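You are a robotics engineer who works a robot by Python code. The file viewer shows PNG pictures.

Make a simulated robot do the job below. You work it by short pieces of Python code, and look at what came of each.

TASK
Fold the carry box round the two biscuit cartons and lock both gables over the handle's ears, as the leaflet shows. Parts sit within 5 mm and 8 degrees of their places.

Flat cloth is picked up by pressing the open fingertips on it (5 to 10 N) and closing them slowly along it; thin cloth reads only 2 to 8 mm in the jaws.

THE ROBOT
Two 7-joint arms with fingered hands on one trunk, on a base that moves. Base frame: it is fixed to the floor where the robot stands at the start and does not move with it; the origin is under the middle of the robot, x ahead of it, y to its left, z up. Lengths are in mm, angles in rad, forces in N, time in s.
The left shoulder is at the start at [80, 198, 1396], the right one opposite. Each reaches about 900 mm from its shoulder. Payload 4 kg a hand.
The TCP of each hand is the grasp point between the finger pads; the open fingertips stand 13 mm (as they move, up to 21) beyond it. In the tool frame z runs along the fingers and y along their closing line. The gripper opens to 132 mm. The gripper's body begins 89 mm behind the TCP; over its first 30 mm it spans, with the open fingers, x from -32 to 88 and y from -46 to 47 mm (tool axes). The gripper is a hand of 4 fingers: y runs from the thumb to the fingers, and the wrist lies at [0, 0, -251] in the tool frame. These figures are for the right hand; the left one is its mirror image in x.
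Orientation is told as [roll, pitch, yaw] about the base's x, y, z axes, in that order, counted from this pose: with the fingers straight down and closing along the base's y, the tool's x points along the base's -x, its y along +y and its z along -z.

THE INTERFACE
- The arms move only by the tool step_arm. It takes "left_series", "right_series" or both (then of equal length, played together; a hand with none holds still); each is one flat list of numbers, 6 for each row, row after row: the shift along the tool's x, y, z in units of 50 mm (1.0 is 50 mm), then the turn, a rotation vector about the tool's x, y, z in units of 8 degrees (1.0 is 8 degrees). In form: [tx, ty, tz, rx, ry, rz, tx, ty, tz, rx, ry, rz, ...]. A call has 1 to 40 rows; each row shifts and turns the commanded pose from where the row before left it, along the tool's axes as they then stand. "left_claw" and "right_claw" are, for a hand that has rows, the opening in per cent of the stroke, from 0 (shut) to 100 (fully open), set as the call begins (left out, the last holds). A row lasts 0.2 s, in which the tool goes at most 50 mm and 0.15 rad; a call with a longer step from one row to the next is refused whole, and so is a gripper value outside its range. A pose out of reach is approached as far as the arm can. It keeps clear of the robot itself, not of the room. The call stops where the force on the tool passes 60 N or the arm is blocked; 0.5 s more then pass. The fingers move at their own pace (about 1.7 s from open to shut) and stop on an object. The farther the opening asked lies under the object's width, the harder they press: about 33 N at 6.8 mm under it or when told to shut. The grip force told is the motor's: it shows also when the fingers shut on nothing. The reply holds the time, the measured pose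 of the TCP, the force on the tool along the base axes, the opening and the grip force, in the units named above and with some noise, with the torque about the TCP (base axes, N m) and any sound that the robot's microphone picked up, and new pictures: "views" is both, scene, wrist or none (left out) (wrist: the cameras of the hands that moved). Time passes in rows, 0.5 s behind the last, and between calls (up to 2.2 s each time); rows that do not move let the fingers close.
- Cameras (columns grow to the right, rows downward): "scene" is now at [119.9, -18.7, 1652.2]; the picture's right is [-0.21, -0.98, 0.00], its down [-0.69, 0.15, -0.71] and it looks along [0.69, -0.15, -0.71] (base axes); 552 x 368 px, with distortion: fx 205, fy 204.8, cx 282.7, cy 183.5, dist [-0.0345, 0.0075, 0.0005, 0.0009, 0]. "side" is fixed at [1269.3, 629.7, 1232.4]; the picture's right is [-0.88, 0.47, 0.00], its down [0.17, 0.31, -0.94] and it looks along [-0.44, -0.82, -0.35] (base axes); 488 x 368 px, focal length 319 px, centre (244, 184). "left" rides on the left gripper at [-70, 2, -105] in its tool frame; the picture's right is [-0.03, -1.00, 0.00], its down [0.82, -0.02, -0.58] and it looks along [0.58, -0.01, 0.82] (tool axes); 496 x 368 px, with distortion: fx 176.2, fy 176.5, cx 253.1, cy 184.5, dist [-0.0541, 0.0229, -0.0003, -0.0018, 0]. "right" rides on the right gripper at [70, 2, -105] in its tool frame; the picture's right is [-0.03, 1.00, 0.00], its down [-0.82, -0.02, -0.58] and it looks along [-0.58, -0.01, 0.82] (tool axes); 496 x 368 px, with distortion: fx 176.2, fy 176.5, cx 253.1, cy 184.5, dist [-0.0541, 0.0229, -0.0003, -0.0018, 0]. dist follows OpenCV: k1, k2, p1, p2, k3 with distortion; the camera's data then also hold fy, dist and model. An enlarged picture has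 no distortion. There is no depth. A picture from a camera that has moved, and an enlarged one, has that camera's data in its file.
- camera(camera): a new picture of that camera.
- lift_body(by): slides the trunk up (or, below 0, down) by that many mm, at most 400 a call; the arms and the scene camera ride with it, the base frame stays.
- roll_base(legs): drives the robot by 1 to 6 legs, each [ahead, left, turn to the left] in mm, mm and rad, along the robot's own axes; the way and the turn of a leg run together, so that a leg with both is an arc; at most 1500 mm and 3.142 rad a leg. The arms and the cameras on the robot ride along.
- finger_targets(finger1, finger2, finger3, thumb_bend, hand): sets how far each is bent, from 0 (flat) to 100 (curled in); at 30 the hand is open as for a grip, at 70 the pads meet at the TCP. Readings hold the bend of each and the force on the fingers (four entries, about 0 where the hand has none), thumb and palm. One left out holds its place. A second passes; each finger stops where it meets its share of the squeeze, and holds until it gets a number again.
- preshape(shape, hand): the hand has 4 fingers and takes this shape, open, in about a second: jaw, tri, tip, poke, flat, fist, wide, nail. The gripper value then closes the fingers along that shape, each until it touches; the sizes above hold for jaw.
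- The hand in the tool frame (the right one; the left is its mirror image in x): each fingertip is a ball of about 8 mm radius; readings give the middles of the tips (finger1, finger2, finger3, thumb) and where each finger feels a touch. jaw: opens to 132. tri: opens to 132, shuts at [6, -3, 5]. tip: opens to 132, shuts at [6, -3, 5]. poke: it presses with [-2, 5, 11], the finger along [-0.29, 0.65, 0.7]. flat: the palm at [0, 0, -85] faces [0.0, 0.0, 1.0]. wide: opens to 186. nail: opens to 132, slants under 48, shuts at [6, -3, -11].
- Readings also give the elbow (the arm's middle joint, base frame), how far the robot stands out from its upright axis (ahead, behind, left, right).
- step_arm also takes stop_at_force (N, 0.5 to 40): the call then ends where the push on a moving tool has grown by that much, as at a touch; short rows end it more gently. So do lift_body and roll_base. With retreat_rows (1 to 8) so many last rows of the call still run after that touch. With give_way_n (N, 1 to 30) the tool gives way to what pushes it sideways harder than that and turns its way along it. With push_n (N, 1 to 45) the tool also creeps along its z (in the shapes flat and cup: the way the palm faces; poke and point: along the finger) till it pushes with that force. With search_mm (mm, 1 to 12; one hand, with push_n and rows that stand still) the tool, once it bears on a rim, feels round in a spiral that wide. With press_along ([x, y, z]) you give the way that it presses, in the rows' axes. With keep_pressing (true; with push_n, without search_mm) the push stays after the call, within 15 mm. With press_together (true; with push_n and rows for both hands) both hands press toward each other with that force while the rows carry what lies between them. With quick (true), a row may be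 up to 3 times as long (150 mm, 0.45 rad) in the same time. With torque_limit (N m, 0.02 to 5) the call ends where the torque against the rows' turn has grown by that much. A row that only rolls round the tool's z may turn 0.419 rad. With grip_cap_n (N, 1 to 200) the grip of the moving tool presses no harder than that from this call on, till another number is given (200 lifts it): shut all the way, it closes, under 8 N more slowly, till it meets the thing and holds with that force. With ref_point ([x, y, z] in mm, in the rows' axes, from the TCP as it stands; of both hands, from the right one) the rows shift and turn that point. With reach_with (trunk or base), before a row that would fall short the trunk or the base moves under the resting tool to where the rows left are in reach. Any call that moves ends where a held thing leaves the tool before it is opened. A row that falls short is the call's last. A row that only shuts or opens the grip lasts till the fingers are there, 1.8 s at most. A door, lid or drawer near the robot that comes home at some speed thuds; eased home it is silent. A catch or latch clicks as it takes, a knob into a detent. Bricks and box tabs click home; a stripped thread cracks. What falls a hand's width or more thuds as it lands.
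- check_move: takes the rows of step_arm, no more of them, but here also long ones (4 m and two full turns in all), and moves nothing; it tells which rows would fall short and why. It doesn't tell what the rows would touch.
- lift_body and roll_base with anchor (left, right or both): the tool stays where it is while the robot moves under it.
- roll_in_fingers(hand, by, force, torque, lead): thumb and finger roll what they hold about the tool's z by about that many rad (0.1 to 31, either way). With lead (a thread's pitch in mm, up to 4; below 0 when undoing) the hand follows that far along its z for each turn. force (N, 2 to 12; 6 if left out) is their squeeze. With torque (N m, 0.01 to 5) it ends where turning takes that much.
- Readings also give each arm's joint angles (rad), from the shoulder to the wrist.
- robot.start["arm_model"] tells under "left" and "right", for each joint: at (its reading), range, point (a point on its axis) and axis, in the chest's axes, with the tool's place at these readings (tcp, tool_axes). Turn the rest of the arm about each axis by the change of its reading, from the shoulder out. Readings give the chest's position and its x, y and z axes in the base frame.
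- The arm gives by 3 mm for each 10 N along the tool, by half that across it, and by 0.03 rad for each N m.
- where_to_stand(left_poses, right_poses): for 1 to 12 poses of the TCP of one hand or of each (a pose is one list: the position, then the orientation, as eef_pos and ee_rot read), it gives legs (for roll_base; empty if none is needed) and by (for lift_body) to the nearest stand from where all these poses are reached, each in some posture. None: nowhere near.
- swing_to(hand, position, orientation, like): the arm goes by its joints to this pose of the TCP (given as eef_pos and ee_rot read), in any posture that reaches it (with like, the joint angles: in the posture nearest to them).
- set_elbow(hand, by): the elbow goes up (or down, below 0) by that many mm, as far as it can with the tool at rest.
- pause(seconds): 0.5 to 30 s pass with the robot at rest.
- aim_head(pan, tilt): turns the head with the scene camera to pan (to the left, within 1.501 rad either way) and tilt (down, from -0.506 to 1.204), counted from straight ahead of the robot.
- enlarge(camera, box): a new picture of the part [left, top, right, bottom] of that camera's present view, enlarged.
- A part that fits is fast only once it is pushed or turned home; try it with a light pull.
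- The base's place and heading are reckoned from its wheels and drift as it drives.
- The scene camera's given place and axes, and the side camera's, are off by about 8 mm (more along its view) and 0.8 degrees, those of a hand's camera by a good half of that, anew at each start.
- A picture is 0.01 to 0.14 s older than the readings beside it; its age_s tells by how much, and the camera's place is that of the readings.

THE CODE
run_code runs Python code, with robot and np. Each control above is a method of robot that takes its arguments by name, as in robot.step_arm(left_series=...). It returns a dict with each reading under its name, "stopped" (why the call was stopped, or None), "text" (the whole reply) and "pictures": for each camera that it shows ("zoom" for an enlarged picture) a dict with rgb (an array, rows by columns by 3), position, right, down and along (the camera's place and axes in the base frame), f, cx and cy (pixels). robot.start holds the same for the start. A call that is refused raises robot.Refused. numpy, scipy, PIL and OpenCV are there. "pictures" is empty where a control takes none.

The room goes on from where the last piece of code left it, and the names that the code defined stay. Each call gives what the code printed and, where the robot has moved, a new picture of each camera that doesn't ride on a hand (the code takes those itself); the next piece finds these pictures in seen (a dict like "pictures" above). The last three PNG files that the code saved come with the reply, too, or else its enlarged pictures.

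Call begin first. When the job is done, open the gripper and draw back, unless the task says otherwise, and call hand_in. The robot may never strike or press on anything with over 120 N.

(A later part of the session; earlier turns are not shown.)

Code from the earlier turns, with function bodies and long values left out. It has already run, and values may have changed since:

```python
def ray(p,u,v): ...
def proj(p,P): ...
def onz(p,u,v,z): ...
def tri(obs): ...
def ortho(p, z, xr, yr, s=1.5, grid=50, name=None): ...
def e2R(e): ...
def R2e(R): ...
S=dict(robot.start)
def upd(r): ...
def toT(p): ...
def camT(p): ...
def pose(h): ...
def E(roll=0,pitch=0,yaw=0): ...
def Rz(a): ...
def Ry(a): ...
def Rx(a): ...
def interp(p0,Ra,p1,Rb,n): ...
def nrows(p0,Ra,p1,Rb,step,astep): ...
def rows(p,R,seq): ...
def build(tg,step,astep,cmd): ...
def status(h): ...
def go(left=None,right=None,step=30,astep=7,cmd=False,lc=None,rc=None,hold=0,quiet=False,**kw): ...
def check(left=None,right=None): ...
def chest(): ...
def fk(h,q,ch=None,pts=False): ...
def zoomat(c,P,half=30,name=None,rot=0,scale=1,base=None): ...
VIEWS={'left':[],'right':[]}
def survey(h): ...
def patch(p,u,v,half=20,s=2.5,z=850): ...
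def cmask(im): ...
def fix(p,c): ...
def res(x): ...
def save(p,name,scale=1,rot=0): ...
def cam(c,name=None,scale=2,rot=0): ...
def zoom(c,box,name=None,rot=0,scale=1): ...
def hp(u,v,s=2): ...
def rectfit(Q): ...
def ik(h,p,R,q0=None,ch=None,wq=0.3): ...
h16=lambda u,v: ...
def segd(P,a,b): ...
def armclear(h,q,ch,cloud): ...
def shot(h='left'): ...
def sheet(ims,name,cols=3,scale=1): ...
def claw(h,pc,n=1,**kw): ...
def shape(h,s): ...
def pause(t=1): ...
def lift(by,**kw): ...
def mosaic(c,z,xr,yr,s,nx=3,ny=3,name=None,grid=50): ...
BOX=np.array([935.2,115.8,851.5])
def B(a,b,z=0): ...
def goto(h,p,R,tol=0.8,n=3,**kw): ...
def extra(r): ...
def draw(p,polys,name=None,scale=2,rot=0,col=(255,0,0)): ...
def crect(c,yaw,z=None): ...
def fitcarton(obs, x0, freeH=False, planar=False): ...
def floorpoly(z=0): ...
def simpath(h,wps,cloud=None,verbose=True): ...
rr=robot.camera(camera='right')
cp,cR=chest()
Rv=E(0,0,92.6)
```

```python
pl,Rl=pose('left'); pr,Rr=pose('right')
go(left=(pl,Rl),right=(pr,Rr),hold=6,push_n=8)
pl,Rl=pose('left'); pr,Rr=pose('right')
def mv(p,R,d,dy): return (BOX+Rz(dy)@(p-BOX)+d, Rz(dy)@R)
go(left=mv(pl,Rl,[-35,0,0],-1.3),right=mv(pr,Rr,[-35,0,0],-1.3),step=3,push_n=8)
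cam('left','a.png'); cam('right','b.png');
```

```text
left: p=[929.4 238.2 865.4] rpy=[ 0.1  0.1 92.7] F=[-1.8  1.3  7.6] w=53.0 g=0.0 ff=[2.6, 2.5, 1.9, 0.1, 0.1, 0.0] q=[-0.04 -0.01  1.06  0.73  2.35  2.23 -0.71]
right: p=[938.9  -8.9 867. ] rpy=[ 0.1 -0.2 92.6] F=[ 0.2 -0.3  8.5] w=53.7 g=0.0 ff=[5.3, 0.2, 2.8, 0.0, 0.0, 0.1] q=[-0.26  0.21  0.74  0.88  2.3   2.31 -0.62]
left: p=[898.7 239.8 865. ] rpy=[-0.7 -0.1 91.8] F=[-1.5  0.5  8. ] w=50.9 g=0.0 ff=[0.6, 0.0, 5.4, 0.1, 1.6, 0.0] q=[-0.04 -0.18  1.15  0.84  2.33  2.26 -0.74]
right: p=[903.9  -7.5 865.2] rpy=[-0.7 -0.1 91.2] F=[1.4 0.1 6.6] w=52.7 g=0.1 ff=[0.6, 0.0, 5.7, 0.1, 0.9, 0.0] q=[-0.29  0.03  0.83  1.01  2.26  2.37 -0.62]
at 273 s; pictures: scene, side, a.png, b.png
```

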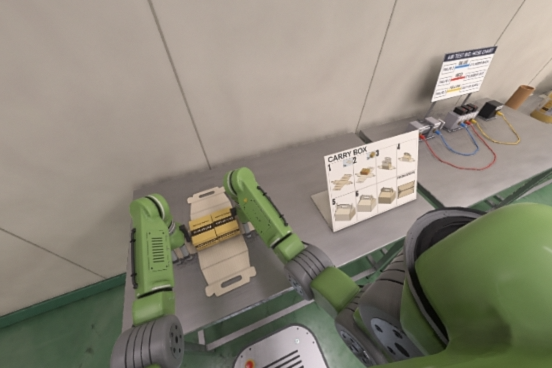

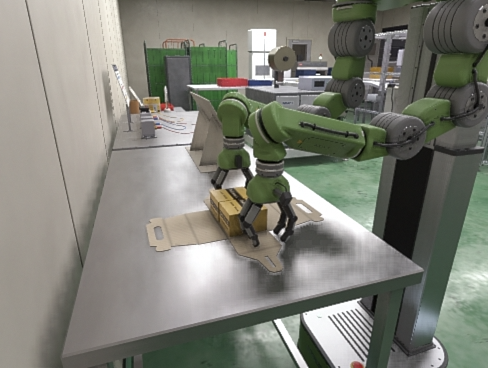

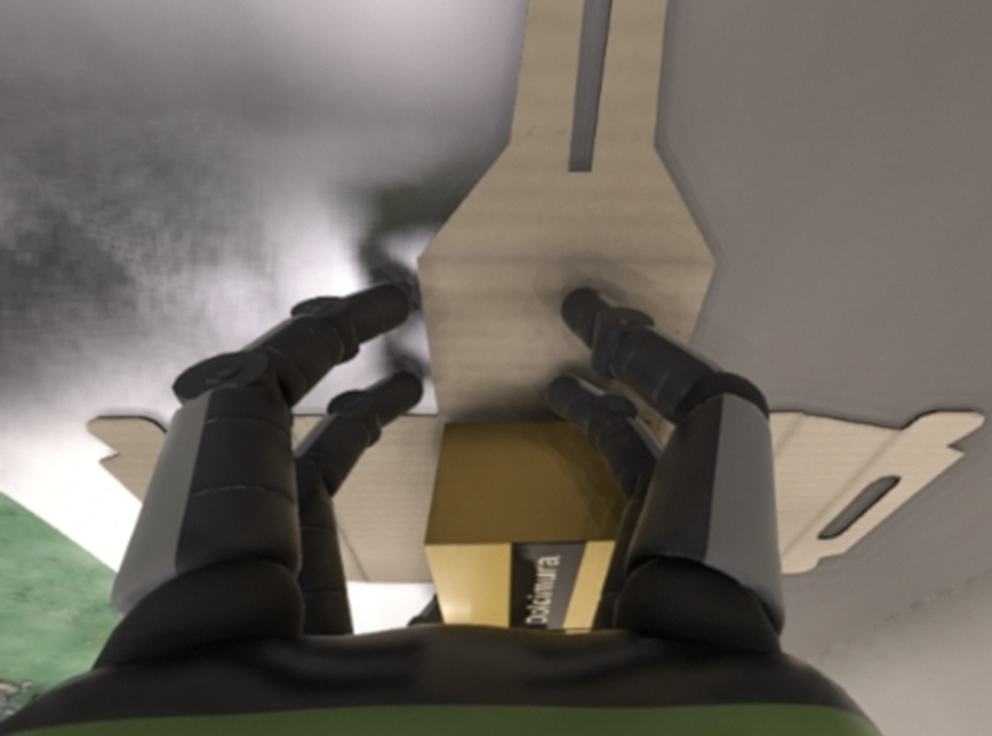

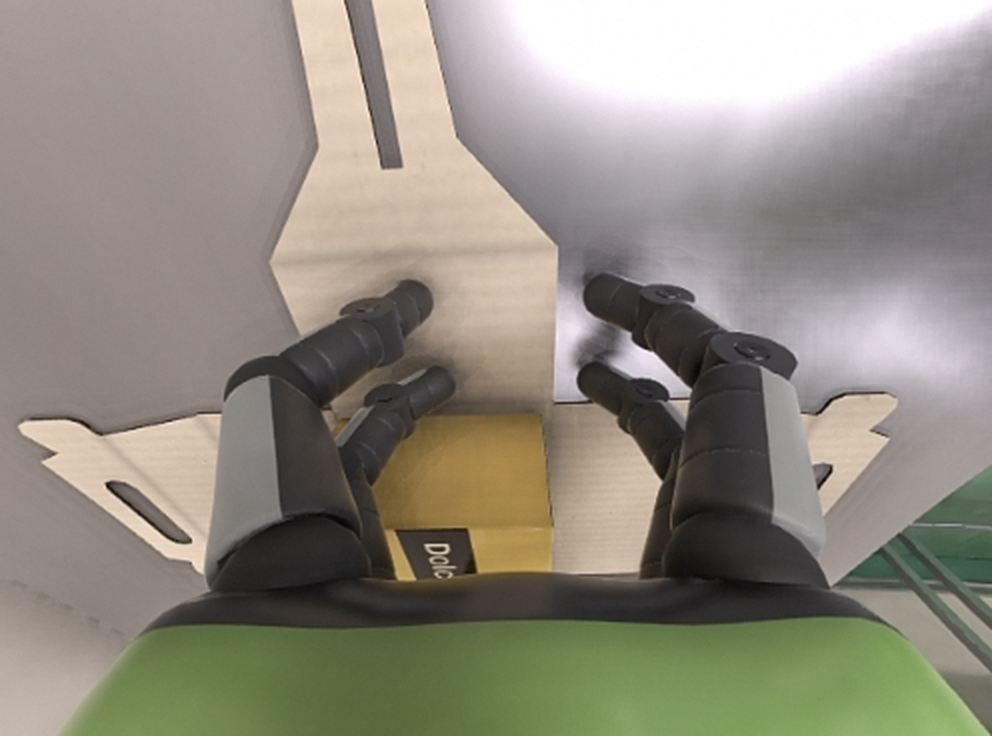

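```python
pl,Rl=pose('left'); pr,Rr=pose('right')
go(left=(pl+[0,0,15],Rl),right=(pr+[0,0,15],Rr),step=5)
go(left=(pl+[-10,20,110],Rl),right=(pr+[0,-120,120],Rr),step=15,lc=97,rc=100)
Rw=E(0,0,182.6)
go(left=[(B(-110,80,115),Rw),(B(-105,0,90),Rw),(B(-105,0,30),Rw)],step=15)
r=go(left=(B(-105,0,5),Rw),step=2,stop_at_force=2)
p,R=pose('left'); go(left=(p,R),hold=5,push_n=10)
cam('left','a.png')
p,R=pose('left'); go(left=(p+[-25,0,0],R),step=3,push_n=10)
cam('left','b.png');
```

```text
left: p=[897.  237.5 876.5] rpy=[-0.2 -0.1 91.7] F=[ 0.2  0.7 -0.7] w=52.9 g=0.1 ff=[0.0, 0.0, 0.0, 0.1, 0.0, 0.0] q=[-0.04 -0.19  1.19  0.83  2.29  2.31 -0.77]
right: p=[903.8  -7.7 875.7] rpy=[ 0.1  0.  91.4] F=[-0.6  0.3 -0.4] w=53.2 g=0.0 ff=[0.0, 0.1, 0.0, 0.0, 0.0, 0.0] q=[-0.29  0.02  0.88  0.99  2.21  2.42 -0.66]
left: p=[889.4 262.8 974.4] rpy=[-0.5  0.2 91.7] F=[ 0.6  0.  -0.3] w=127.3 g=0.0 ff=[0.1, 0.0, 0.0, 0.1, 0.1, 0.1] q=[ 0.01 -0.24  1.45  0.78  2.07  2.61 -1.05]
right: p=[ 903.2 -128.4  984.9] rpy=[-0.6 -0.1 90.8] F=[-0.6 -0.6  0.1] w=130.9 g=0.1 ff=[0.0, 0.1, 0.1, 0.0, 0.0, 0.1] q=[-0.02 -0.15  1.39  0.78  2.01  2.68 -1.12]
left: p=[830.7 111.6 882. ] rpy=[  -0.5    0.3 -177.8] F=[ 0.5 -1.1 -0.4] w=127.3 g=0.1 ff=[0.0, 0.1, 0.1, 0.0, 0.1, 0.0] q=[-0.38 -0.13  0.72  1.4   2.04  2.63  0.9 ]
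  STOP: stopped in row 10 (left hand): the force on the tool changed by as much as was asked; the commanded pose now lies on the row's line, as far along as the tool got
left: p=[830.2 110.4 864.6] rpy=[   0.    -0.1 -177.2] F=[-1.3  0.3  1.2] w=127.3 g=0.2 ff=[0.2, 0.4, 0.5, 0.0, 0.3, 0.1] q=[-0.38 -0.1   0.64  1.42  2.11  2.56  0.97]
left: p=[830.2 108.8 864.9] rpy=[   0.    -0.1 -177.1] F=[-0.6  0.7 10.3] w=129.0 g=0.0 ff=[2.2, 2.3, 1.9, 0.0, 3.8, 0.0] q=[-0.38 -0.1   0.63  1.42  2.11  2.56  0.98]
left: p=[807.6 108.3 862.2] rpy=[   0.     0.4 -177.3] F=[ 4.  -0.7 10.1] w=128.8 g=0.0 ff=[2.8, 1.5, 3.7, 0.0, 2.4, 0.0] q=[-0.41 -0.18  0.66  1.5   2.09  2.57  0.98]
at 288 s; pictures: scene, side, a.png, b.png
```

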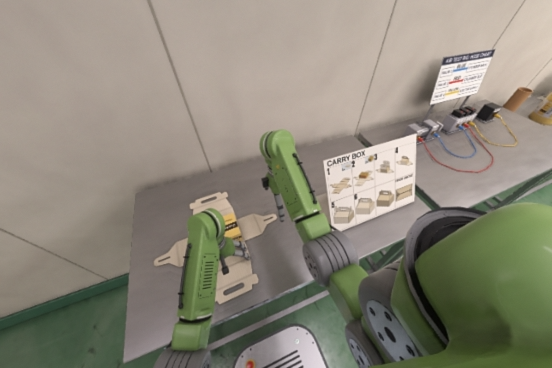

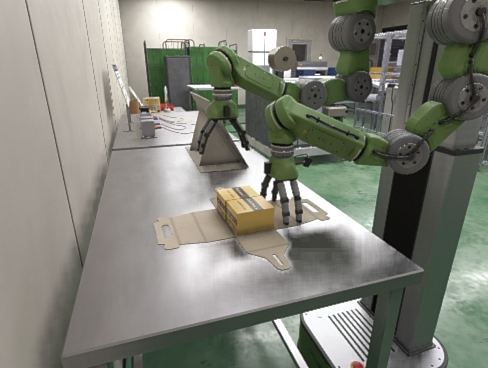

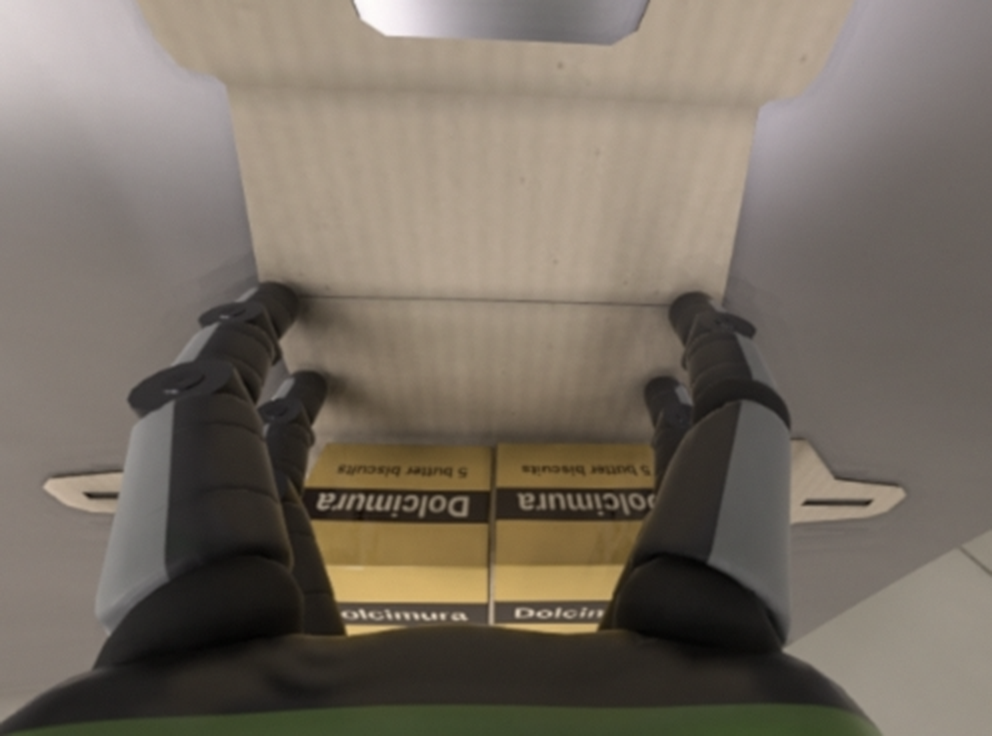

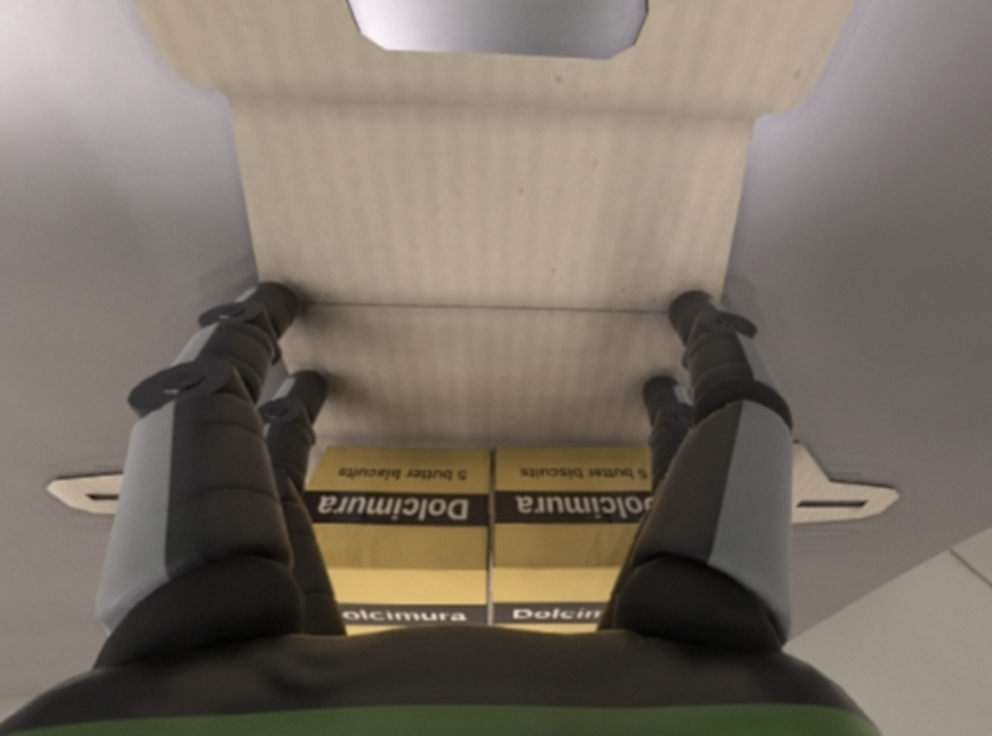

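```python
p,R=pose('left'); go(left=(p+[-56,2,0],Rz(-2)@R),step=4,push_n=10)
p,R=pose('left'); go(left=(p+[0,0,25],R),step=6)
go(left=[(p+[0,0,110],R),([800,330,990],E(0,0,130))],step=20)
go(right=([860,40,1020],E(0,0,90)),step=20)
mo=mosaic('right',851.5,(620,1110),(-140,370),2,name='o1.png')
```

```text
left: p=[751.8 109.9 864.6] rpy=[  -0.1    0.2 -179.5] F=[4.4 0.8 9. ] w=127.8 g=0.1 ff=[2.8, 1.6, 1.6, 0.1, 3.5, 0.0] q=[-0.47 -0.37  0.71  1.65  2.05  2.62  0.97]
left: p=[749.5 112.6 883.1] rpy=[  -0.1    0.1 -179.3] F=[ 0.1 -0.8  0. ] w=128.8 g=0.0 ff=[0.0, 0.1, 0.0, 0.0, 0.0, 0.0] q=[-0.47 -0.42  0.82  1.62  1.97  2.72  0.88]
left: p=[794.7 296.5 988.2] rpy=[  0.4   0.  137.7] F=[ 0.  -0.1  0. ] w=128.8 g=0.1 ff=[0.1, 0.1, 0.1, 0.0, 0.0, 0.1] q=[ 0.13 -0.73  1.68  1.09  1.9   2.81 -0.54]
right: p=[ 859.    41.1 1021.7] rpy=[ 0.2  0.1 90.1] F=[-0.1 -0.7  0.5] w=130.9 g=0.0 ff=[0.0, 0.0, 0.0, 0.0, 0.0, 0.0] q=[-0.42 -0.14  1.5   0.69  1.88  2.83 -0.84]
at 300 s; pictures: scene, side, o1.png
```

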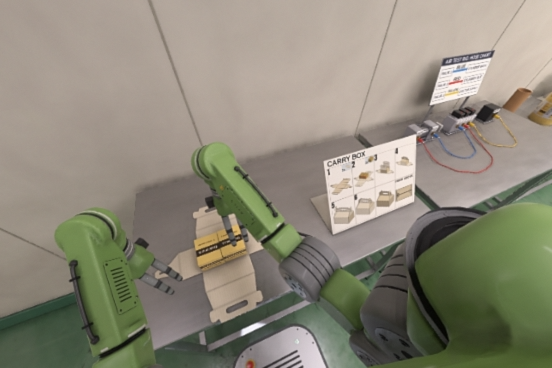

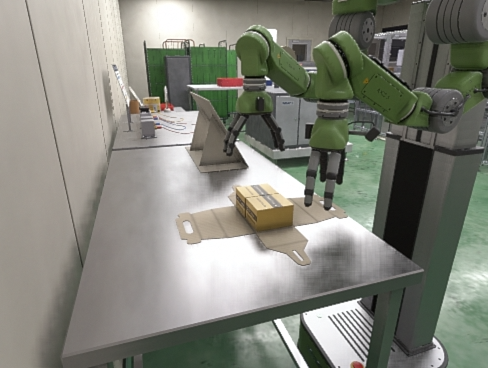

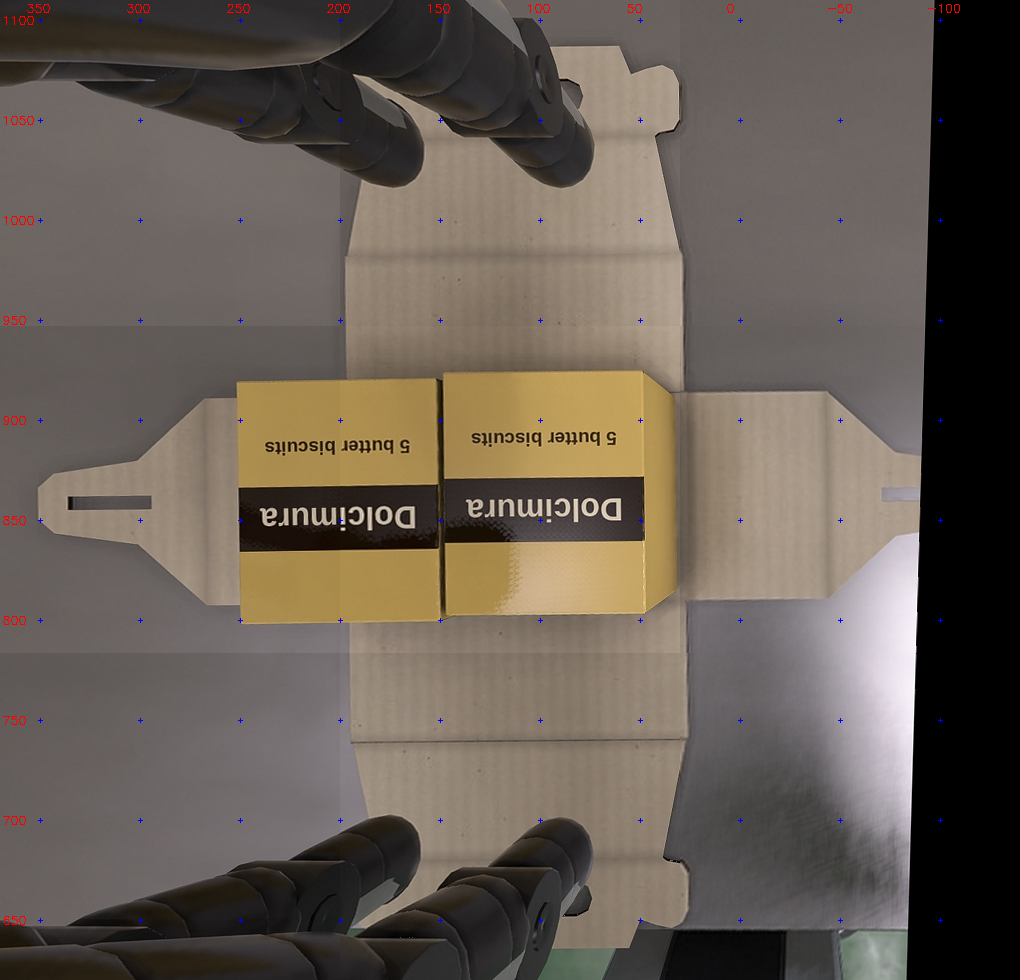

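```python
BOX=np.array([861,111.7,851.5]); BY=0.6
go(right=([900,-140,1010],E(0,0,90)),step=20)
Rw=E(0,0,180.6)
go(left=[(B(-105,90,100),Rw),(B(-105,0,80),Rw),(B(-105,0,30),Rw)],step=15)
r=go(left=(B(-105,0,5),Rw),step=2,stop_at_force=2)
p,R=pose('left'); go(left=(p,R),hold=5,push_n=10)
p,R=pose('left'); go(left=(p+[-22,0,0],Rz(-0.5)@R),step=3,push_n=10)
p,R=pose('left'); go(left=(p+[0,0,25],R),step=6)
w=[(p+[0,0,90],R),([860,150,975],E(0,0,130)),([1000,125,950],E(0,0,90))]
check(left=w)
go(left=w,step=20)
g=cam('left','a.png')
mo=mosaic('left',851.5,(870,1100),(0,230),4,nx=2,ny=2,name='o1.png',grid=20)
```

```text
right: p=[ 900.8 -141.5 1008.3] rpy=[-0.1 -0.1 89.9] F=[ 1.1 -0.4 -0.5] w=130.9 g=0.1 ff=[0.0, 0.0, 0.0, 0.0, 0.1, 0.1] q=[ 0.01 -0.16  1.52  0.65  2.    2.7  -1.15]
left: p=[756.1 110.  879.4] rpy=[  -0.1    0.2 -179.3] F=[-0.3 -0.4  0.3] w=128.8 g=0.0 ff=[0.0, 0.0, 0.1, 0.0, 0.0, 0.1] q=[-0.47 -0.43  0.87  1.56  2.03  2.65  0.95]
  STOP: stopped in row 11 (left hand): the force on the tool changed by as much as was asked; the commanded pose now lies on the row's line, as far along as the tool got
left: p=[755.  110.6 865.6] rpy=[  -0.1    0.2 -179.3] F=[-0.1  0.1  0.7] w=128.9 g=0.1 ff=[0.4, 0.1, 0.0, 0.0, 0.2, 0.0] q=[-0.47 -0.4   0.79  1.58  2.09  2.58  1.  ]
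left: p=[754.  110.8 862.8] rpy=[   0.     0.3 -179.4] F=[-1.9  1.6  9.2] w=127.7 g=0.1 ff=[1.3, 3.5, 2.2, 0.0, 1.9, 0.0] q=[-0.46 -0.4   0.78  1.59  2.1   2.57  1.01]
left: p=[735.4 108.6 862.7] rpy=[  -0.1    0.5 -179.7] F=[4.6 0.  9.6] w=128.4 g=0.1 ff=[3.4, 1.3, 0.8, 0.1, 3.8, 0.0] q=[-0.5  -0.46  0.78  1.65  2.09  2.58  1.02]
left: p=[732.3 110.8 884.4] rpy=[  -0.1    0.3 -179.7] F=[ 0.   0.  -0.1] w=127.9 g=0.0 ff=[0.0, 0.1, 0.1, 0.0, 0.0, 0.1] q=[-0.5  -0.51  0.89  1.63  2.01  2.67  0.95]
every row is in reach
left fingertips at the last pose, as now bent (base frame): [[940.0, -25.0, 944.0], [933.0, -61.0, 944.0], [1075.0, -86.0, 944.0], [1081.0, -51.0, 944.0]]
left: p=[1003.3  124.3  948.9] rpy=[ 0.6  0.1 89.8] F=[-0.2  0.3  1. ] w=127.9 g=0.0 ff=[0.0, 0.1, 0.0, 0.0, 0.1, 0.1] q=[-0.24  0.48  0.86  0.44  2.35  2.23 -0.56]
at 319 s; pictures: scene, side, a.png, o1.png
```

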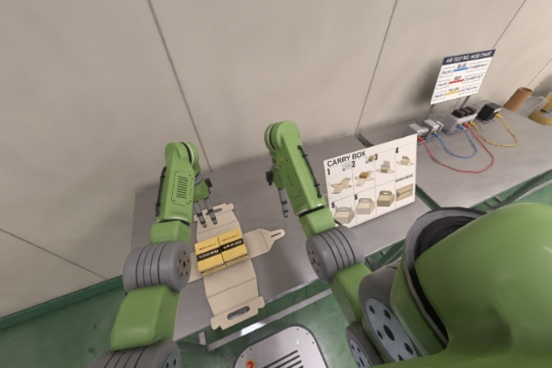

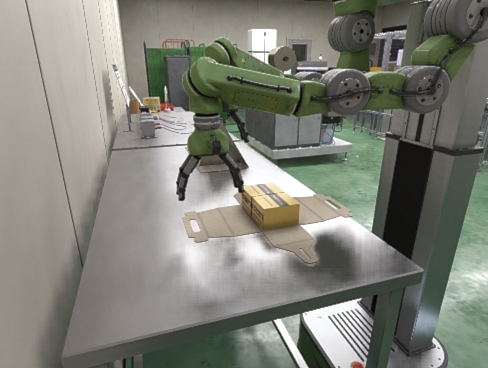

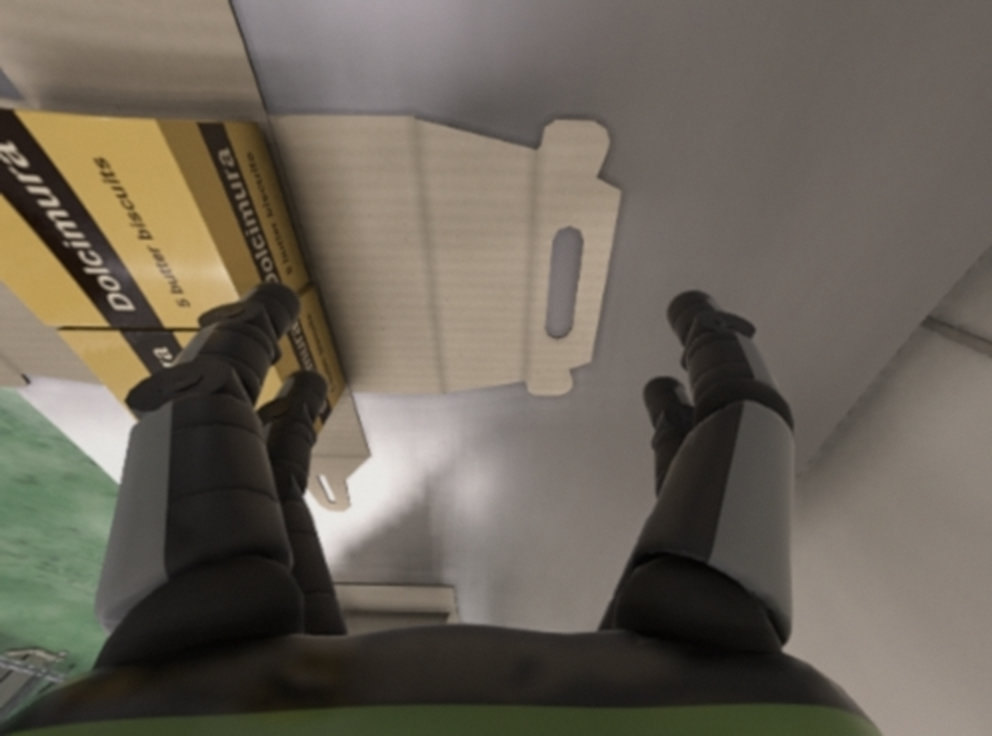

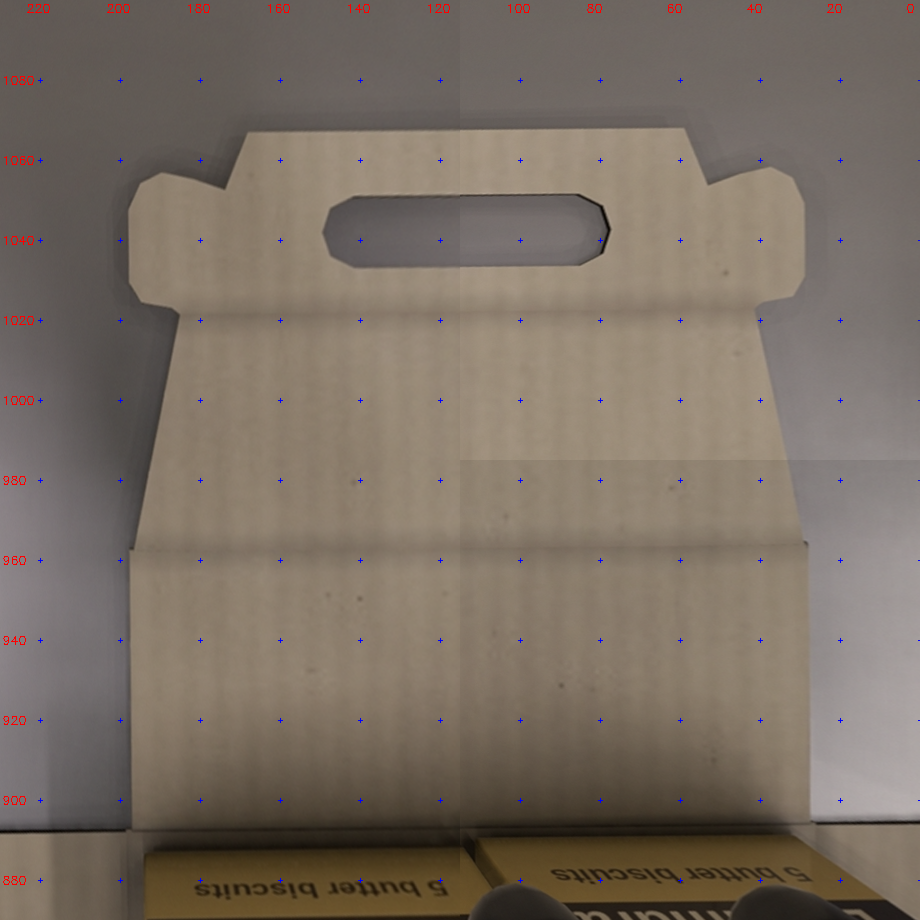

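```python
BOX=np.array([841,110.6,851.5]); BY=0.55
print(chest()[0])
shape('left','nail'); claw('left',17); pause(2)
lift(-45)
Rn=E(0,0,90.55)
check(left=[([1059.4,112.7,880],Rn),([1059.4,112.7,850],Rn)])
goto('left',np.array([1059.4,112.7,862]),Rn,step=10)
print(S['left_fingertips'],chest()[0])
zoomat('left',[[1059.4,112.7,855]],60,'a.png',scale=2)
zoomat('side',[[1059.4,112.7,870]],30,'b.png',scale=2);
```

```text
[ 385.02   59.11 1328.3 ]
chest [ 384.81   58.56 1285.  ]
every row is in reach
left fingertips at the last pose, as now bent (base frame): [[1046.0, -56.0, 860.0], [1040.0, -91.0, 860.0], [1078.0, -98.0, 860.0], [1084.0, -62.0, 860.0]]
left: p=[1059.1  114.4  861.1] rpy=[ 0.3 -0.1 90.8] F=[ 0.6  0.2 -0.3] w=22.4 g=0.1 ff=[0.0, 0.0, 0.0, 0.1, 0.0, 0.1] q=[-0.23  0.98  0.22  0.32  2.56  1.85 -0.33]
[[-17.7, 19.5, -10.8], [17.2, 18.7, -10.9], [17.9, -18.7, -10.5], [-18.1, -19.0, -10.7]] [ 384.86   58.27 1284.1 ]
at 330 s; pictures: scene, side, a.png, b.png
```

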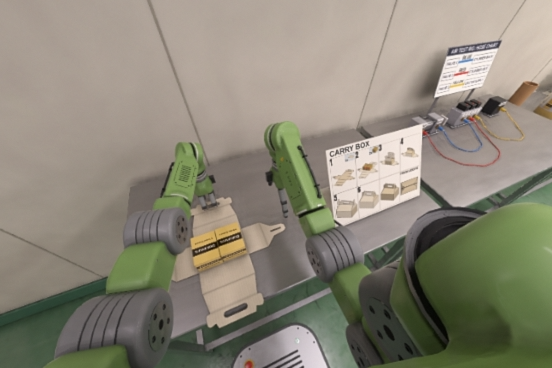

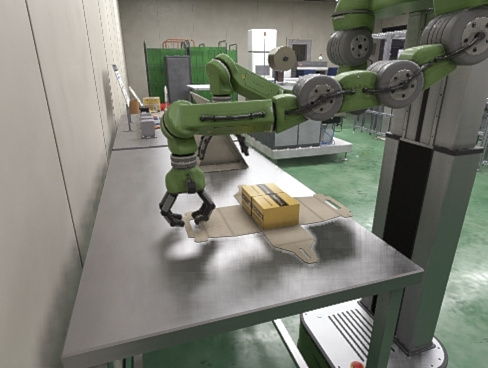

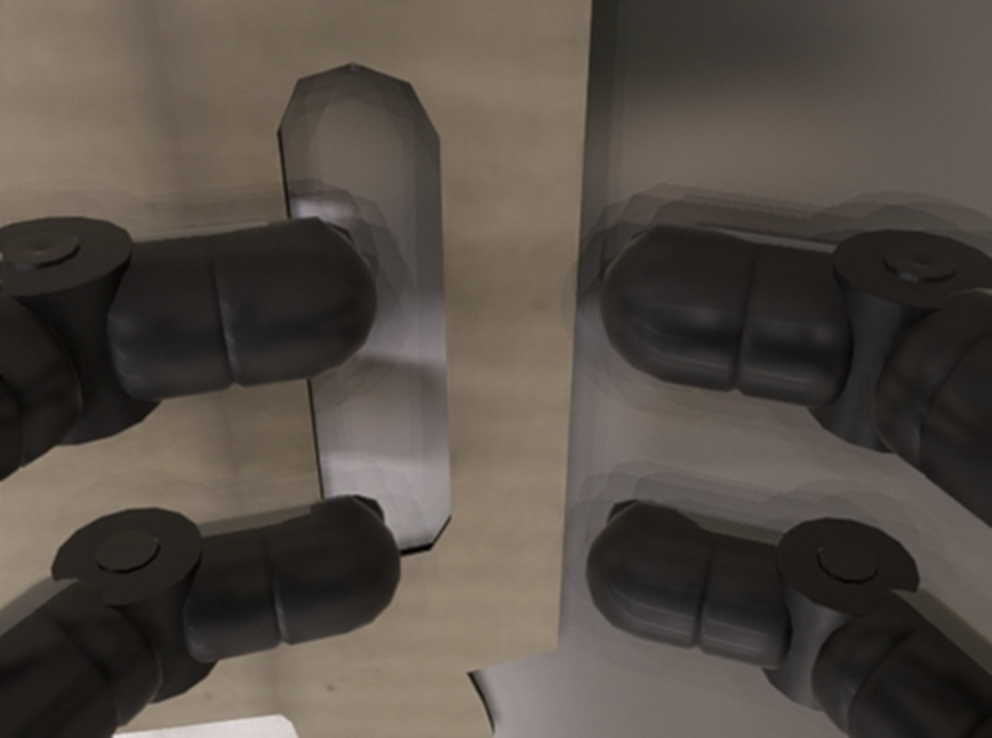

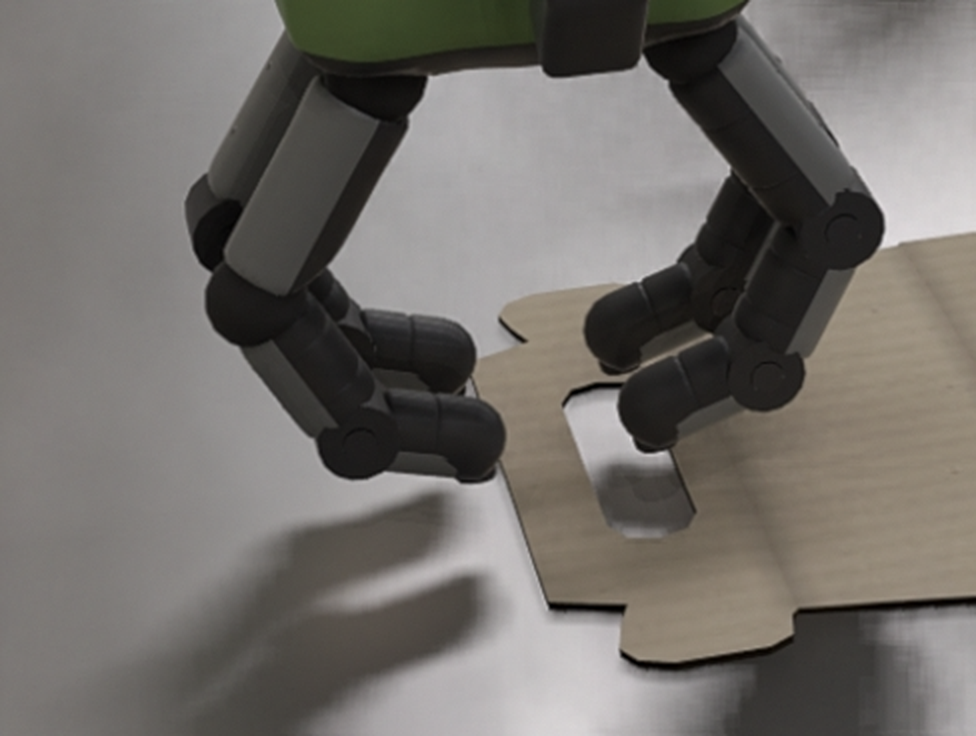

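```python
p,R=pose('left')
go(left=([1061.3,113.5,854],Rn),step=2)
r=go(left=([1061.3,113.5,844],Rn),step=1,stop_at_force=2)
p,R=pose('left'); go(left=(p,R),hold=4,push_n=3)
zoomat('left',[[1059.4,112.7,852]],50,'a.png',scale=2)
r=claw('left',0,n=10,grip_cap_n=5,push_n=3); status('left'); print(S['left_fingertips'])
zoomat('left',[[1059.4,112.7,852]],50,'b.png',scale=2)
zoomat('side',[[1059.4,112.7,860]],22,'c.png',scale=2);
```

```text
left: p=[1061.7  111.9  851.9] rpy=[-0.   0.2 91. ] F=[-0.7  0.3 -0.3] w=22.4 g=0.0 ff=[0.0, 0.0, 0.0, 0.0, 0.0, 0.1] q=[-0.23  1.01  0.17  0.32  2.58  1.8  -0.31]
  STOP: stopped in row 9 (left hand): the force on the tool changed by as much as was asked; the commanded pose now lies on the row's line, as far along as the tool got
left: p=[1062.7  114.3  846.8] rpy=[-0.5 -0.2 90.6] F=[0.3 0.2 0.7] w=22.4 g=0.0 ff=[0.0, 0.4, 0.0, 0.0, 0.1, 0.1] q=[-0.23  1.04  0.12  0.31  2.59  1.77 -0.3 ]
left: p=[1062.1  114.6  846.6] rpy=[-0.5 -0.2 90.6] F=[ 1.  -0.2  4.4] w=22.8 g=0.0 ff=[1.9, 2.3, 0.0, 0.0, 0.3, 0.0] q=[-0.23  1.03  0.13  0.32  2.59  1.77 -0.3 ]
left: p=[1061.6  114.9  845.3] rpy=[-0.5 -0.2 90.2] F=[-1.9  1.1  3.3] w=10.9 g=4.8 ff=[5.4, 4.5, 6.3, 0.0, 2.0, 0.0] q=[-0.23  1.03  0.13  0.32  2.59  1.77 -0.31]
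[[-18.4, 12.6, -10.8], [18.0, 13.7, -11.3], [18.3, -13.2, -11.2], [-18.0, -13.5, -11.2]]
at 337 s; pictures: scene, side, a.png, b.png, c.png
```

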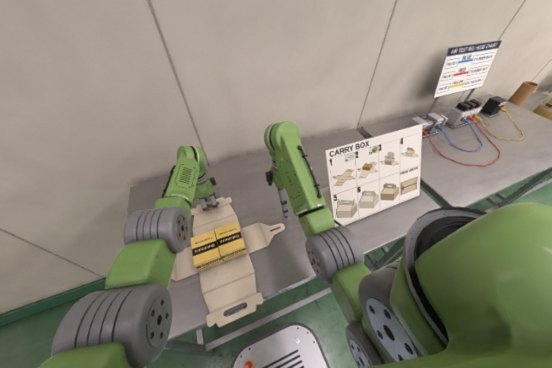

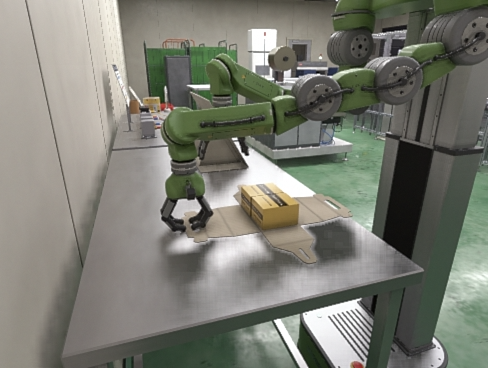

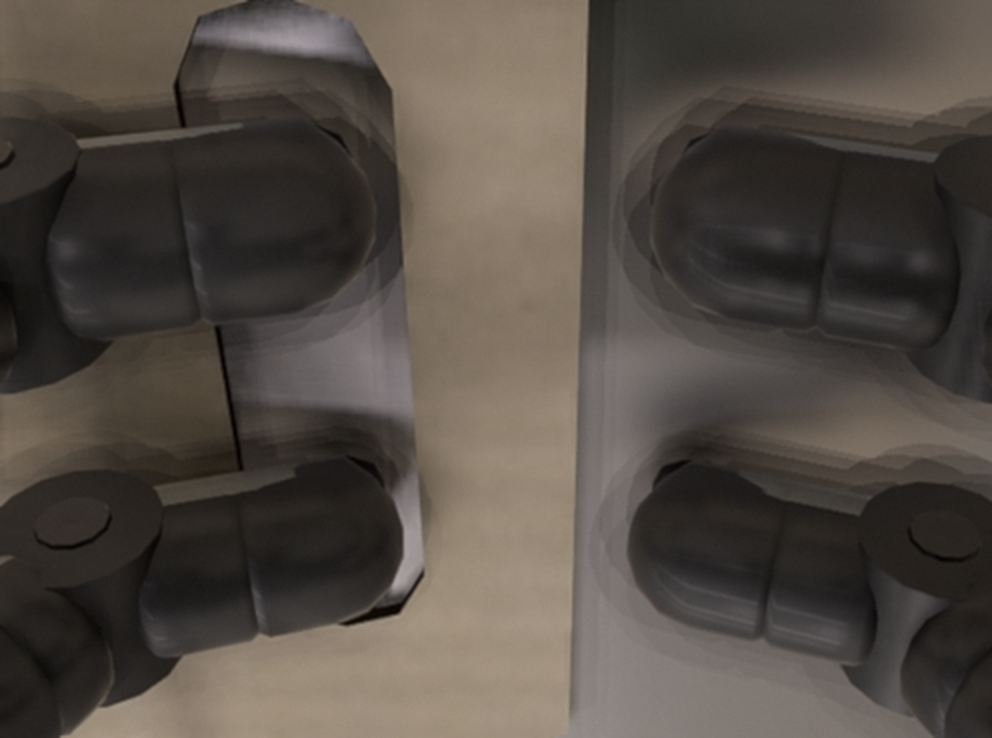

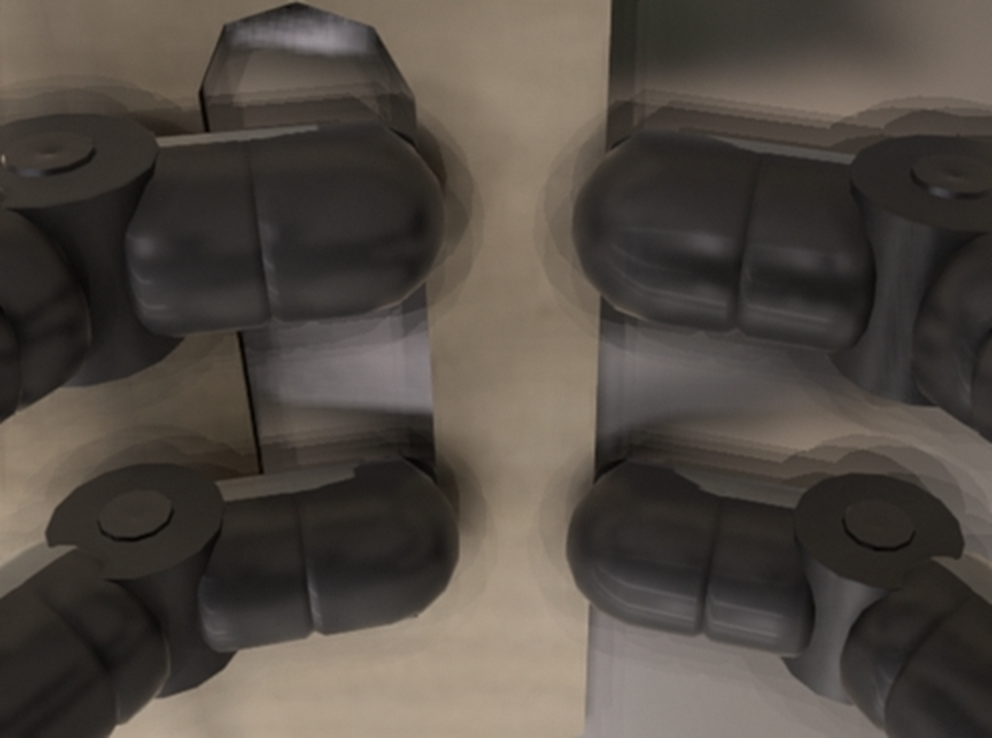

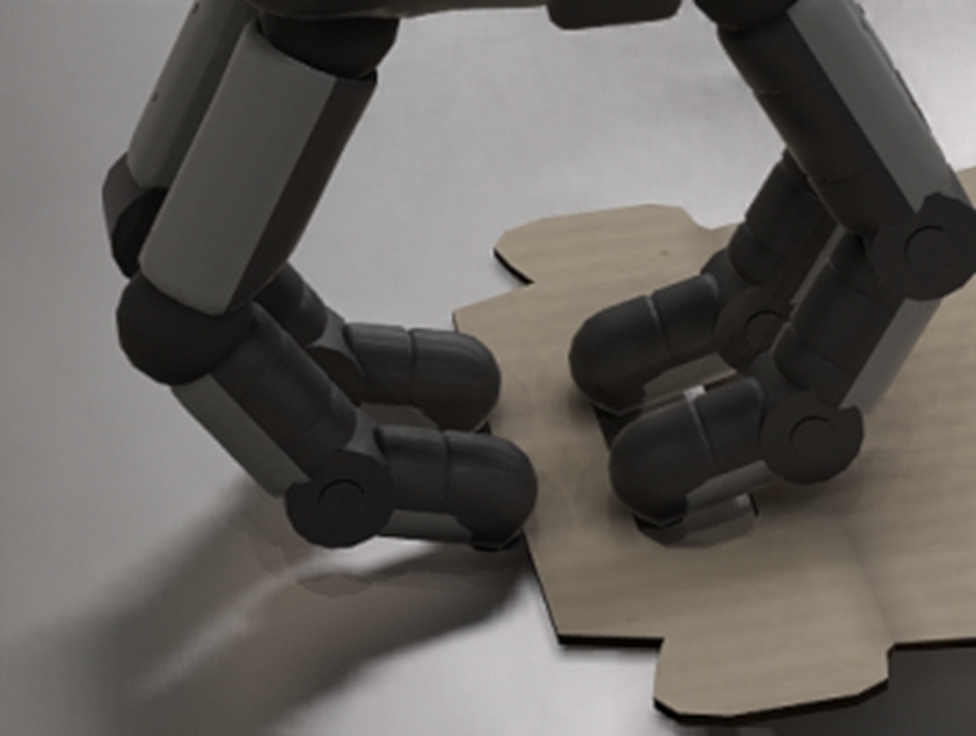

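```python
def Rb(deg): return Rz(BY)@Ry(deg)@Rz(-BY)     # about the box's long axis; negative raises the far flap
pg,Rg=pose('left'); pg=pg+[0,0,1.0]
HF=B(52.3,0,-0.75)
def farpose(th): return (HF+Rb(-th)@(pg-HF), Rb(-th)@Rg)
go(left=[farpose(t) for t in (0,1,2,3,4,6,8)],step=4,hold=3)
print(S['left_fingertips'])
zoomat('side',[[1000,112.7,880]],45,'c.png',scale=2);
```

```text
left: p=[1061.5  115.5  870.9] rpy=[-8.1 -0.2 90.5] F=[-0.3 -0.9 -0.4] w=10.9 g=5.1 ff=[3.3, 3.6, 4.7, 0.0, 1.7, 0.0] q=[-0.25  0.65  0.51  0.54  2.49  1.9  -0.35]
[[-18.4, 12.6, -10.8], [18.0, 13.7, -11.3], [18.3, -13.2, -11.2], [-18.0, -13.5, -11.2]]
at 340 s; pictures: scene, side, c.png
```

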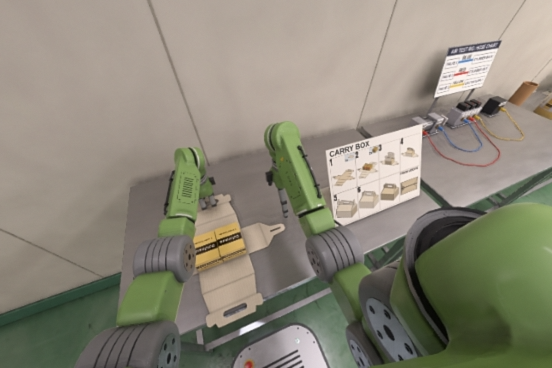

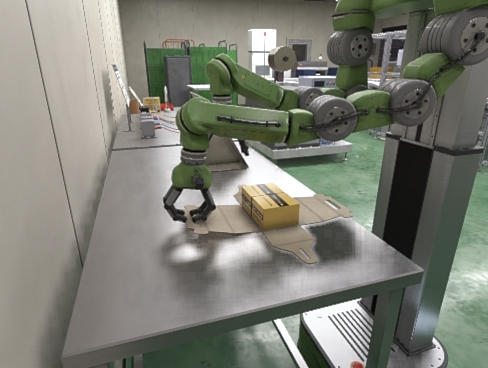

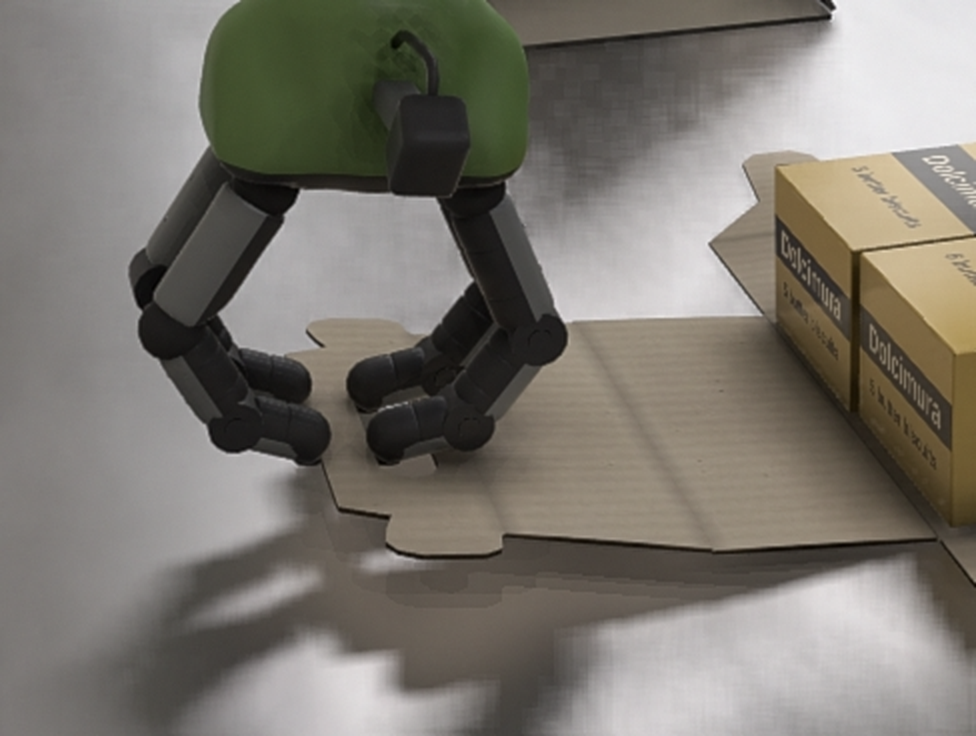

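```python
LW,LR,LH=70.,59.,45.5
def e_(d,s=1): return np.array([s*np.cos(np.radians(d)),0,np.sin(np.radians(d))])
def chain(t1,al,ph,s=1):
    h0=np.array([s*52.3,0,-0.75]); h1=h0+LW*e_(t1,s); h2=h1+LR*e_(al,s); h3=h2+LH*e_(ph,s)
    return [B(*h) for h in(h0,h1,h2,h3)]
H2=chain(0,0,0)[2]
def farpose(t1,al,ph): return (chain(t1,al,ph)[2]+Rb(-ph)@(pg-H2), Rb(-ph)@Rg)
def lin(a,b,n): return [np.array(a,float)+(np.array(b,float)-np.array(a,float))*i/n for i in range(1,n+1)]
keyf=[(6,10,8),(35,55,45),(70,105,70),(92,140,75)]
W=[]
for a,b in zip(keyf[:-1],keyf[1:]):
    W+=[farpose(*x) for x in lin(a,b,8)]
    print(b,W[-1][0]); q=simpath('left',W); print(fk('left',q,None,True)[2][[2,3,5]])
check(left=W)
```

```text
(35, 55, 45) [1015.43  114.45  963.92]
maxerr 0.0 clear [999 999 999 999] q_end [-0.37 -0.12  0.85  1.37  2.38  1.62 -0.16] max dq 0.12
[[ 444.73  263.04 1118.3 ]
 [ 574.02  213.08 1016.87]
 [ 836.37  111.69 1140.35]]
(70, 105, 70) [ 919.59  113.53 1008.98]
maxerr 0.0 clear [999 999 999 999] q_end [-0.58 -0.54  0.71  1.89  2.14  1.19  0.3 ] max dq 0.12
[[ 390.83  303.87 1141.33]
 [ 444.15  268.45  981.95]
 [ 682.75  110.18 1093.2 ]]
(92, 140, 75) [860.12 112.95 995.5 ]
maxerr 0.0 clear [999 999 999 999] q_end [-0.76 -0.69  0.6   2.02  1.87  1.15  0.59] max dq 0.12
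[[ 386.05  329.23 1155.19]
 [ 400.88  315.01  984.67]
 [ 616.85  109.53 1058.75]]
every row is in reach
left fingertips at the last pose, as now bent (base frame): [[855.0, -21.0, 984.0], [848.0, -57.0, 984.0], [855.0, -58.0, 1009.0], [861.0, -23.0, 1010.0]]
at 340 s; pictures: scene, side
```

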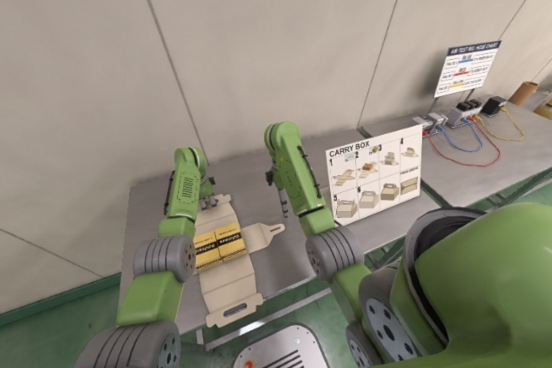

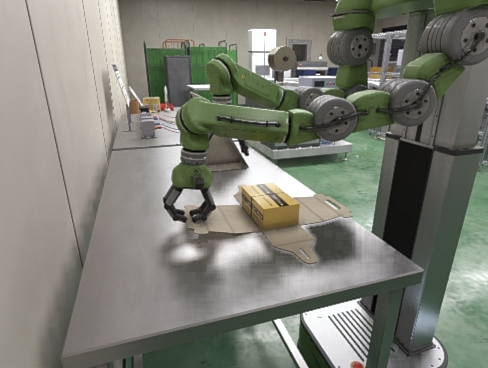

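```python
def flappolys(t1,al,ph,s=1):
    c=chain(t1,al,ph,s); bb=Rz(BY)@np.array([0,1.,0]); out=[]
    for sg in(1,-1):
        out.append([c[0]+sg*bb*84.7,c[1]+sg*bb*84.7,c[2]+sg*bb*71.7,c[2]+(c[3]-c[2])*0.7+sg*bb*60,c[3]+sg*bb*54])
    for k,w in((0,84.7),(1,84.7),(2,71.7),(3,54)): out.append([c[k]+bb*w,c[k]-bb*w])
    return out
# calibrate side camera on the first pictures of the flat blank
Pw=np.array([[1116.6,198.5,851.5],[1116.6,28.3,851.5],[1012.4,28.3,851.5],[1012.4,198.5,851.5]])
claw('left',0,n=2,grip_cap_n=8)
go(left=W[:8],step=6,astep=2.5,hold=4)
print(S['left_fingertips'],S['left_torque'])
sz=zoomat('side',[[930,112.7,910]],55); draw(sz,flappolys(35,55,45)+[floorpoly()],'c.png');
```

```text
left: p=[1013.5  112.1  963.7] rpy=[-45.4  -0.6  90.5] F=[ 1.3 -0.3 -0.6] w=10.2 g=7.7 ff=[6.1, 5.9, 7.0, 0.0, 5.1, 0.1] q=[-0.38 -0.13  0.86  1.37  2.38  1.62 -0.15]
[[-17.8, 11.8, -11.4], [18.0, 13.7, -11.3], [17.8, -14.1, -10.4], [-17.9, -14.2, -9.8]] [-0.02, 0.02, -0.05]
at 347 s; pictures: scene, side, c.png
```

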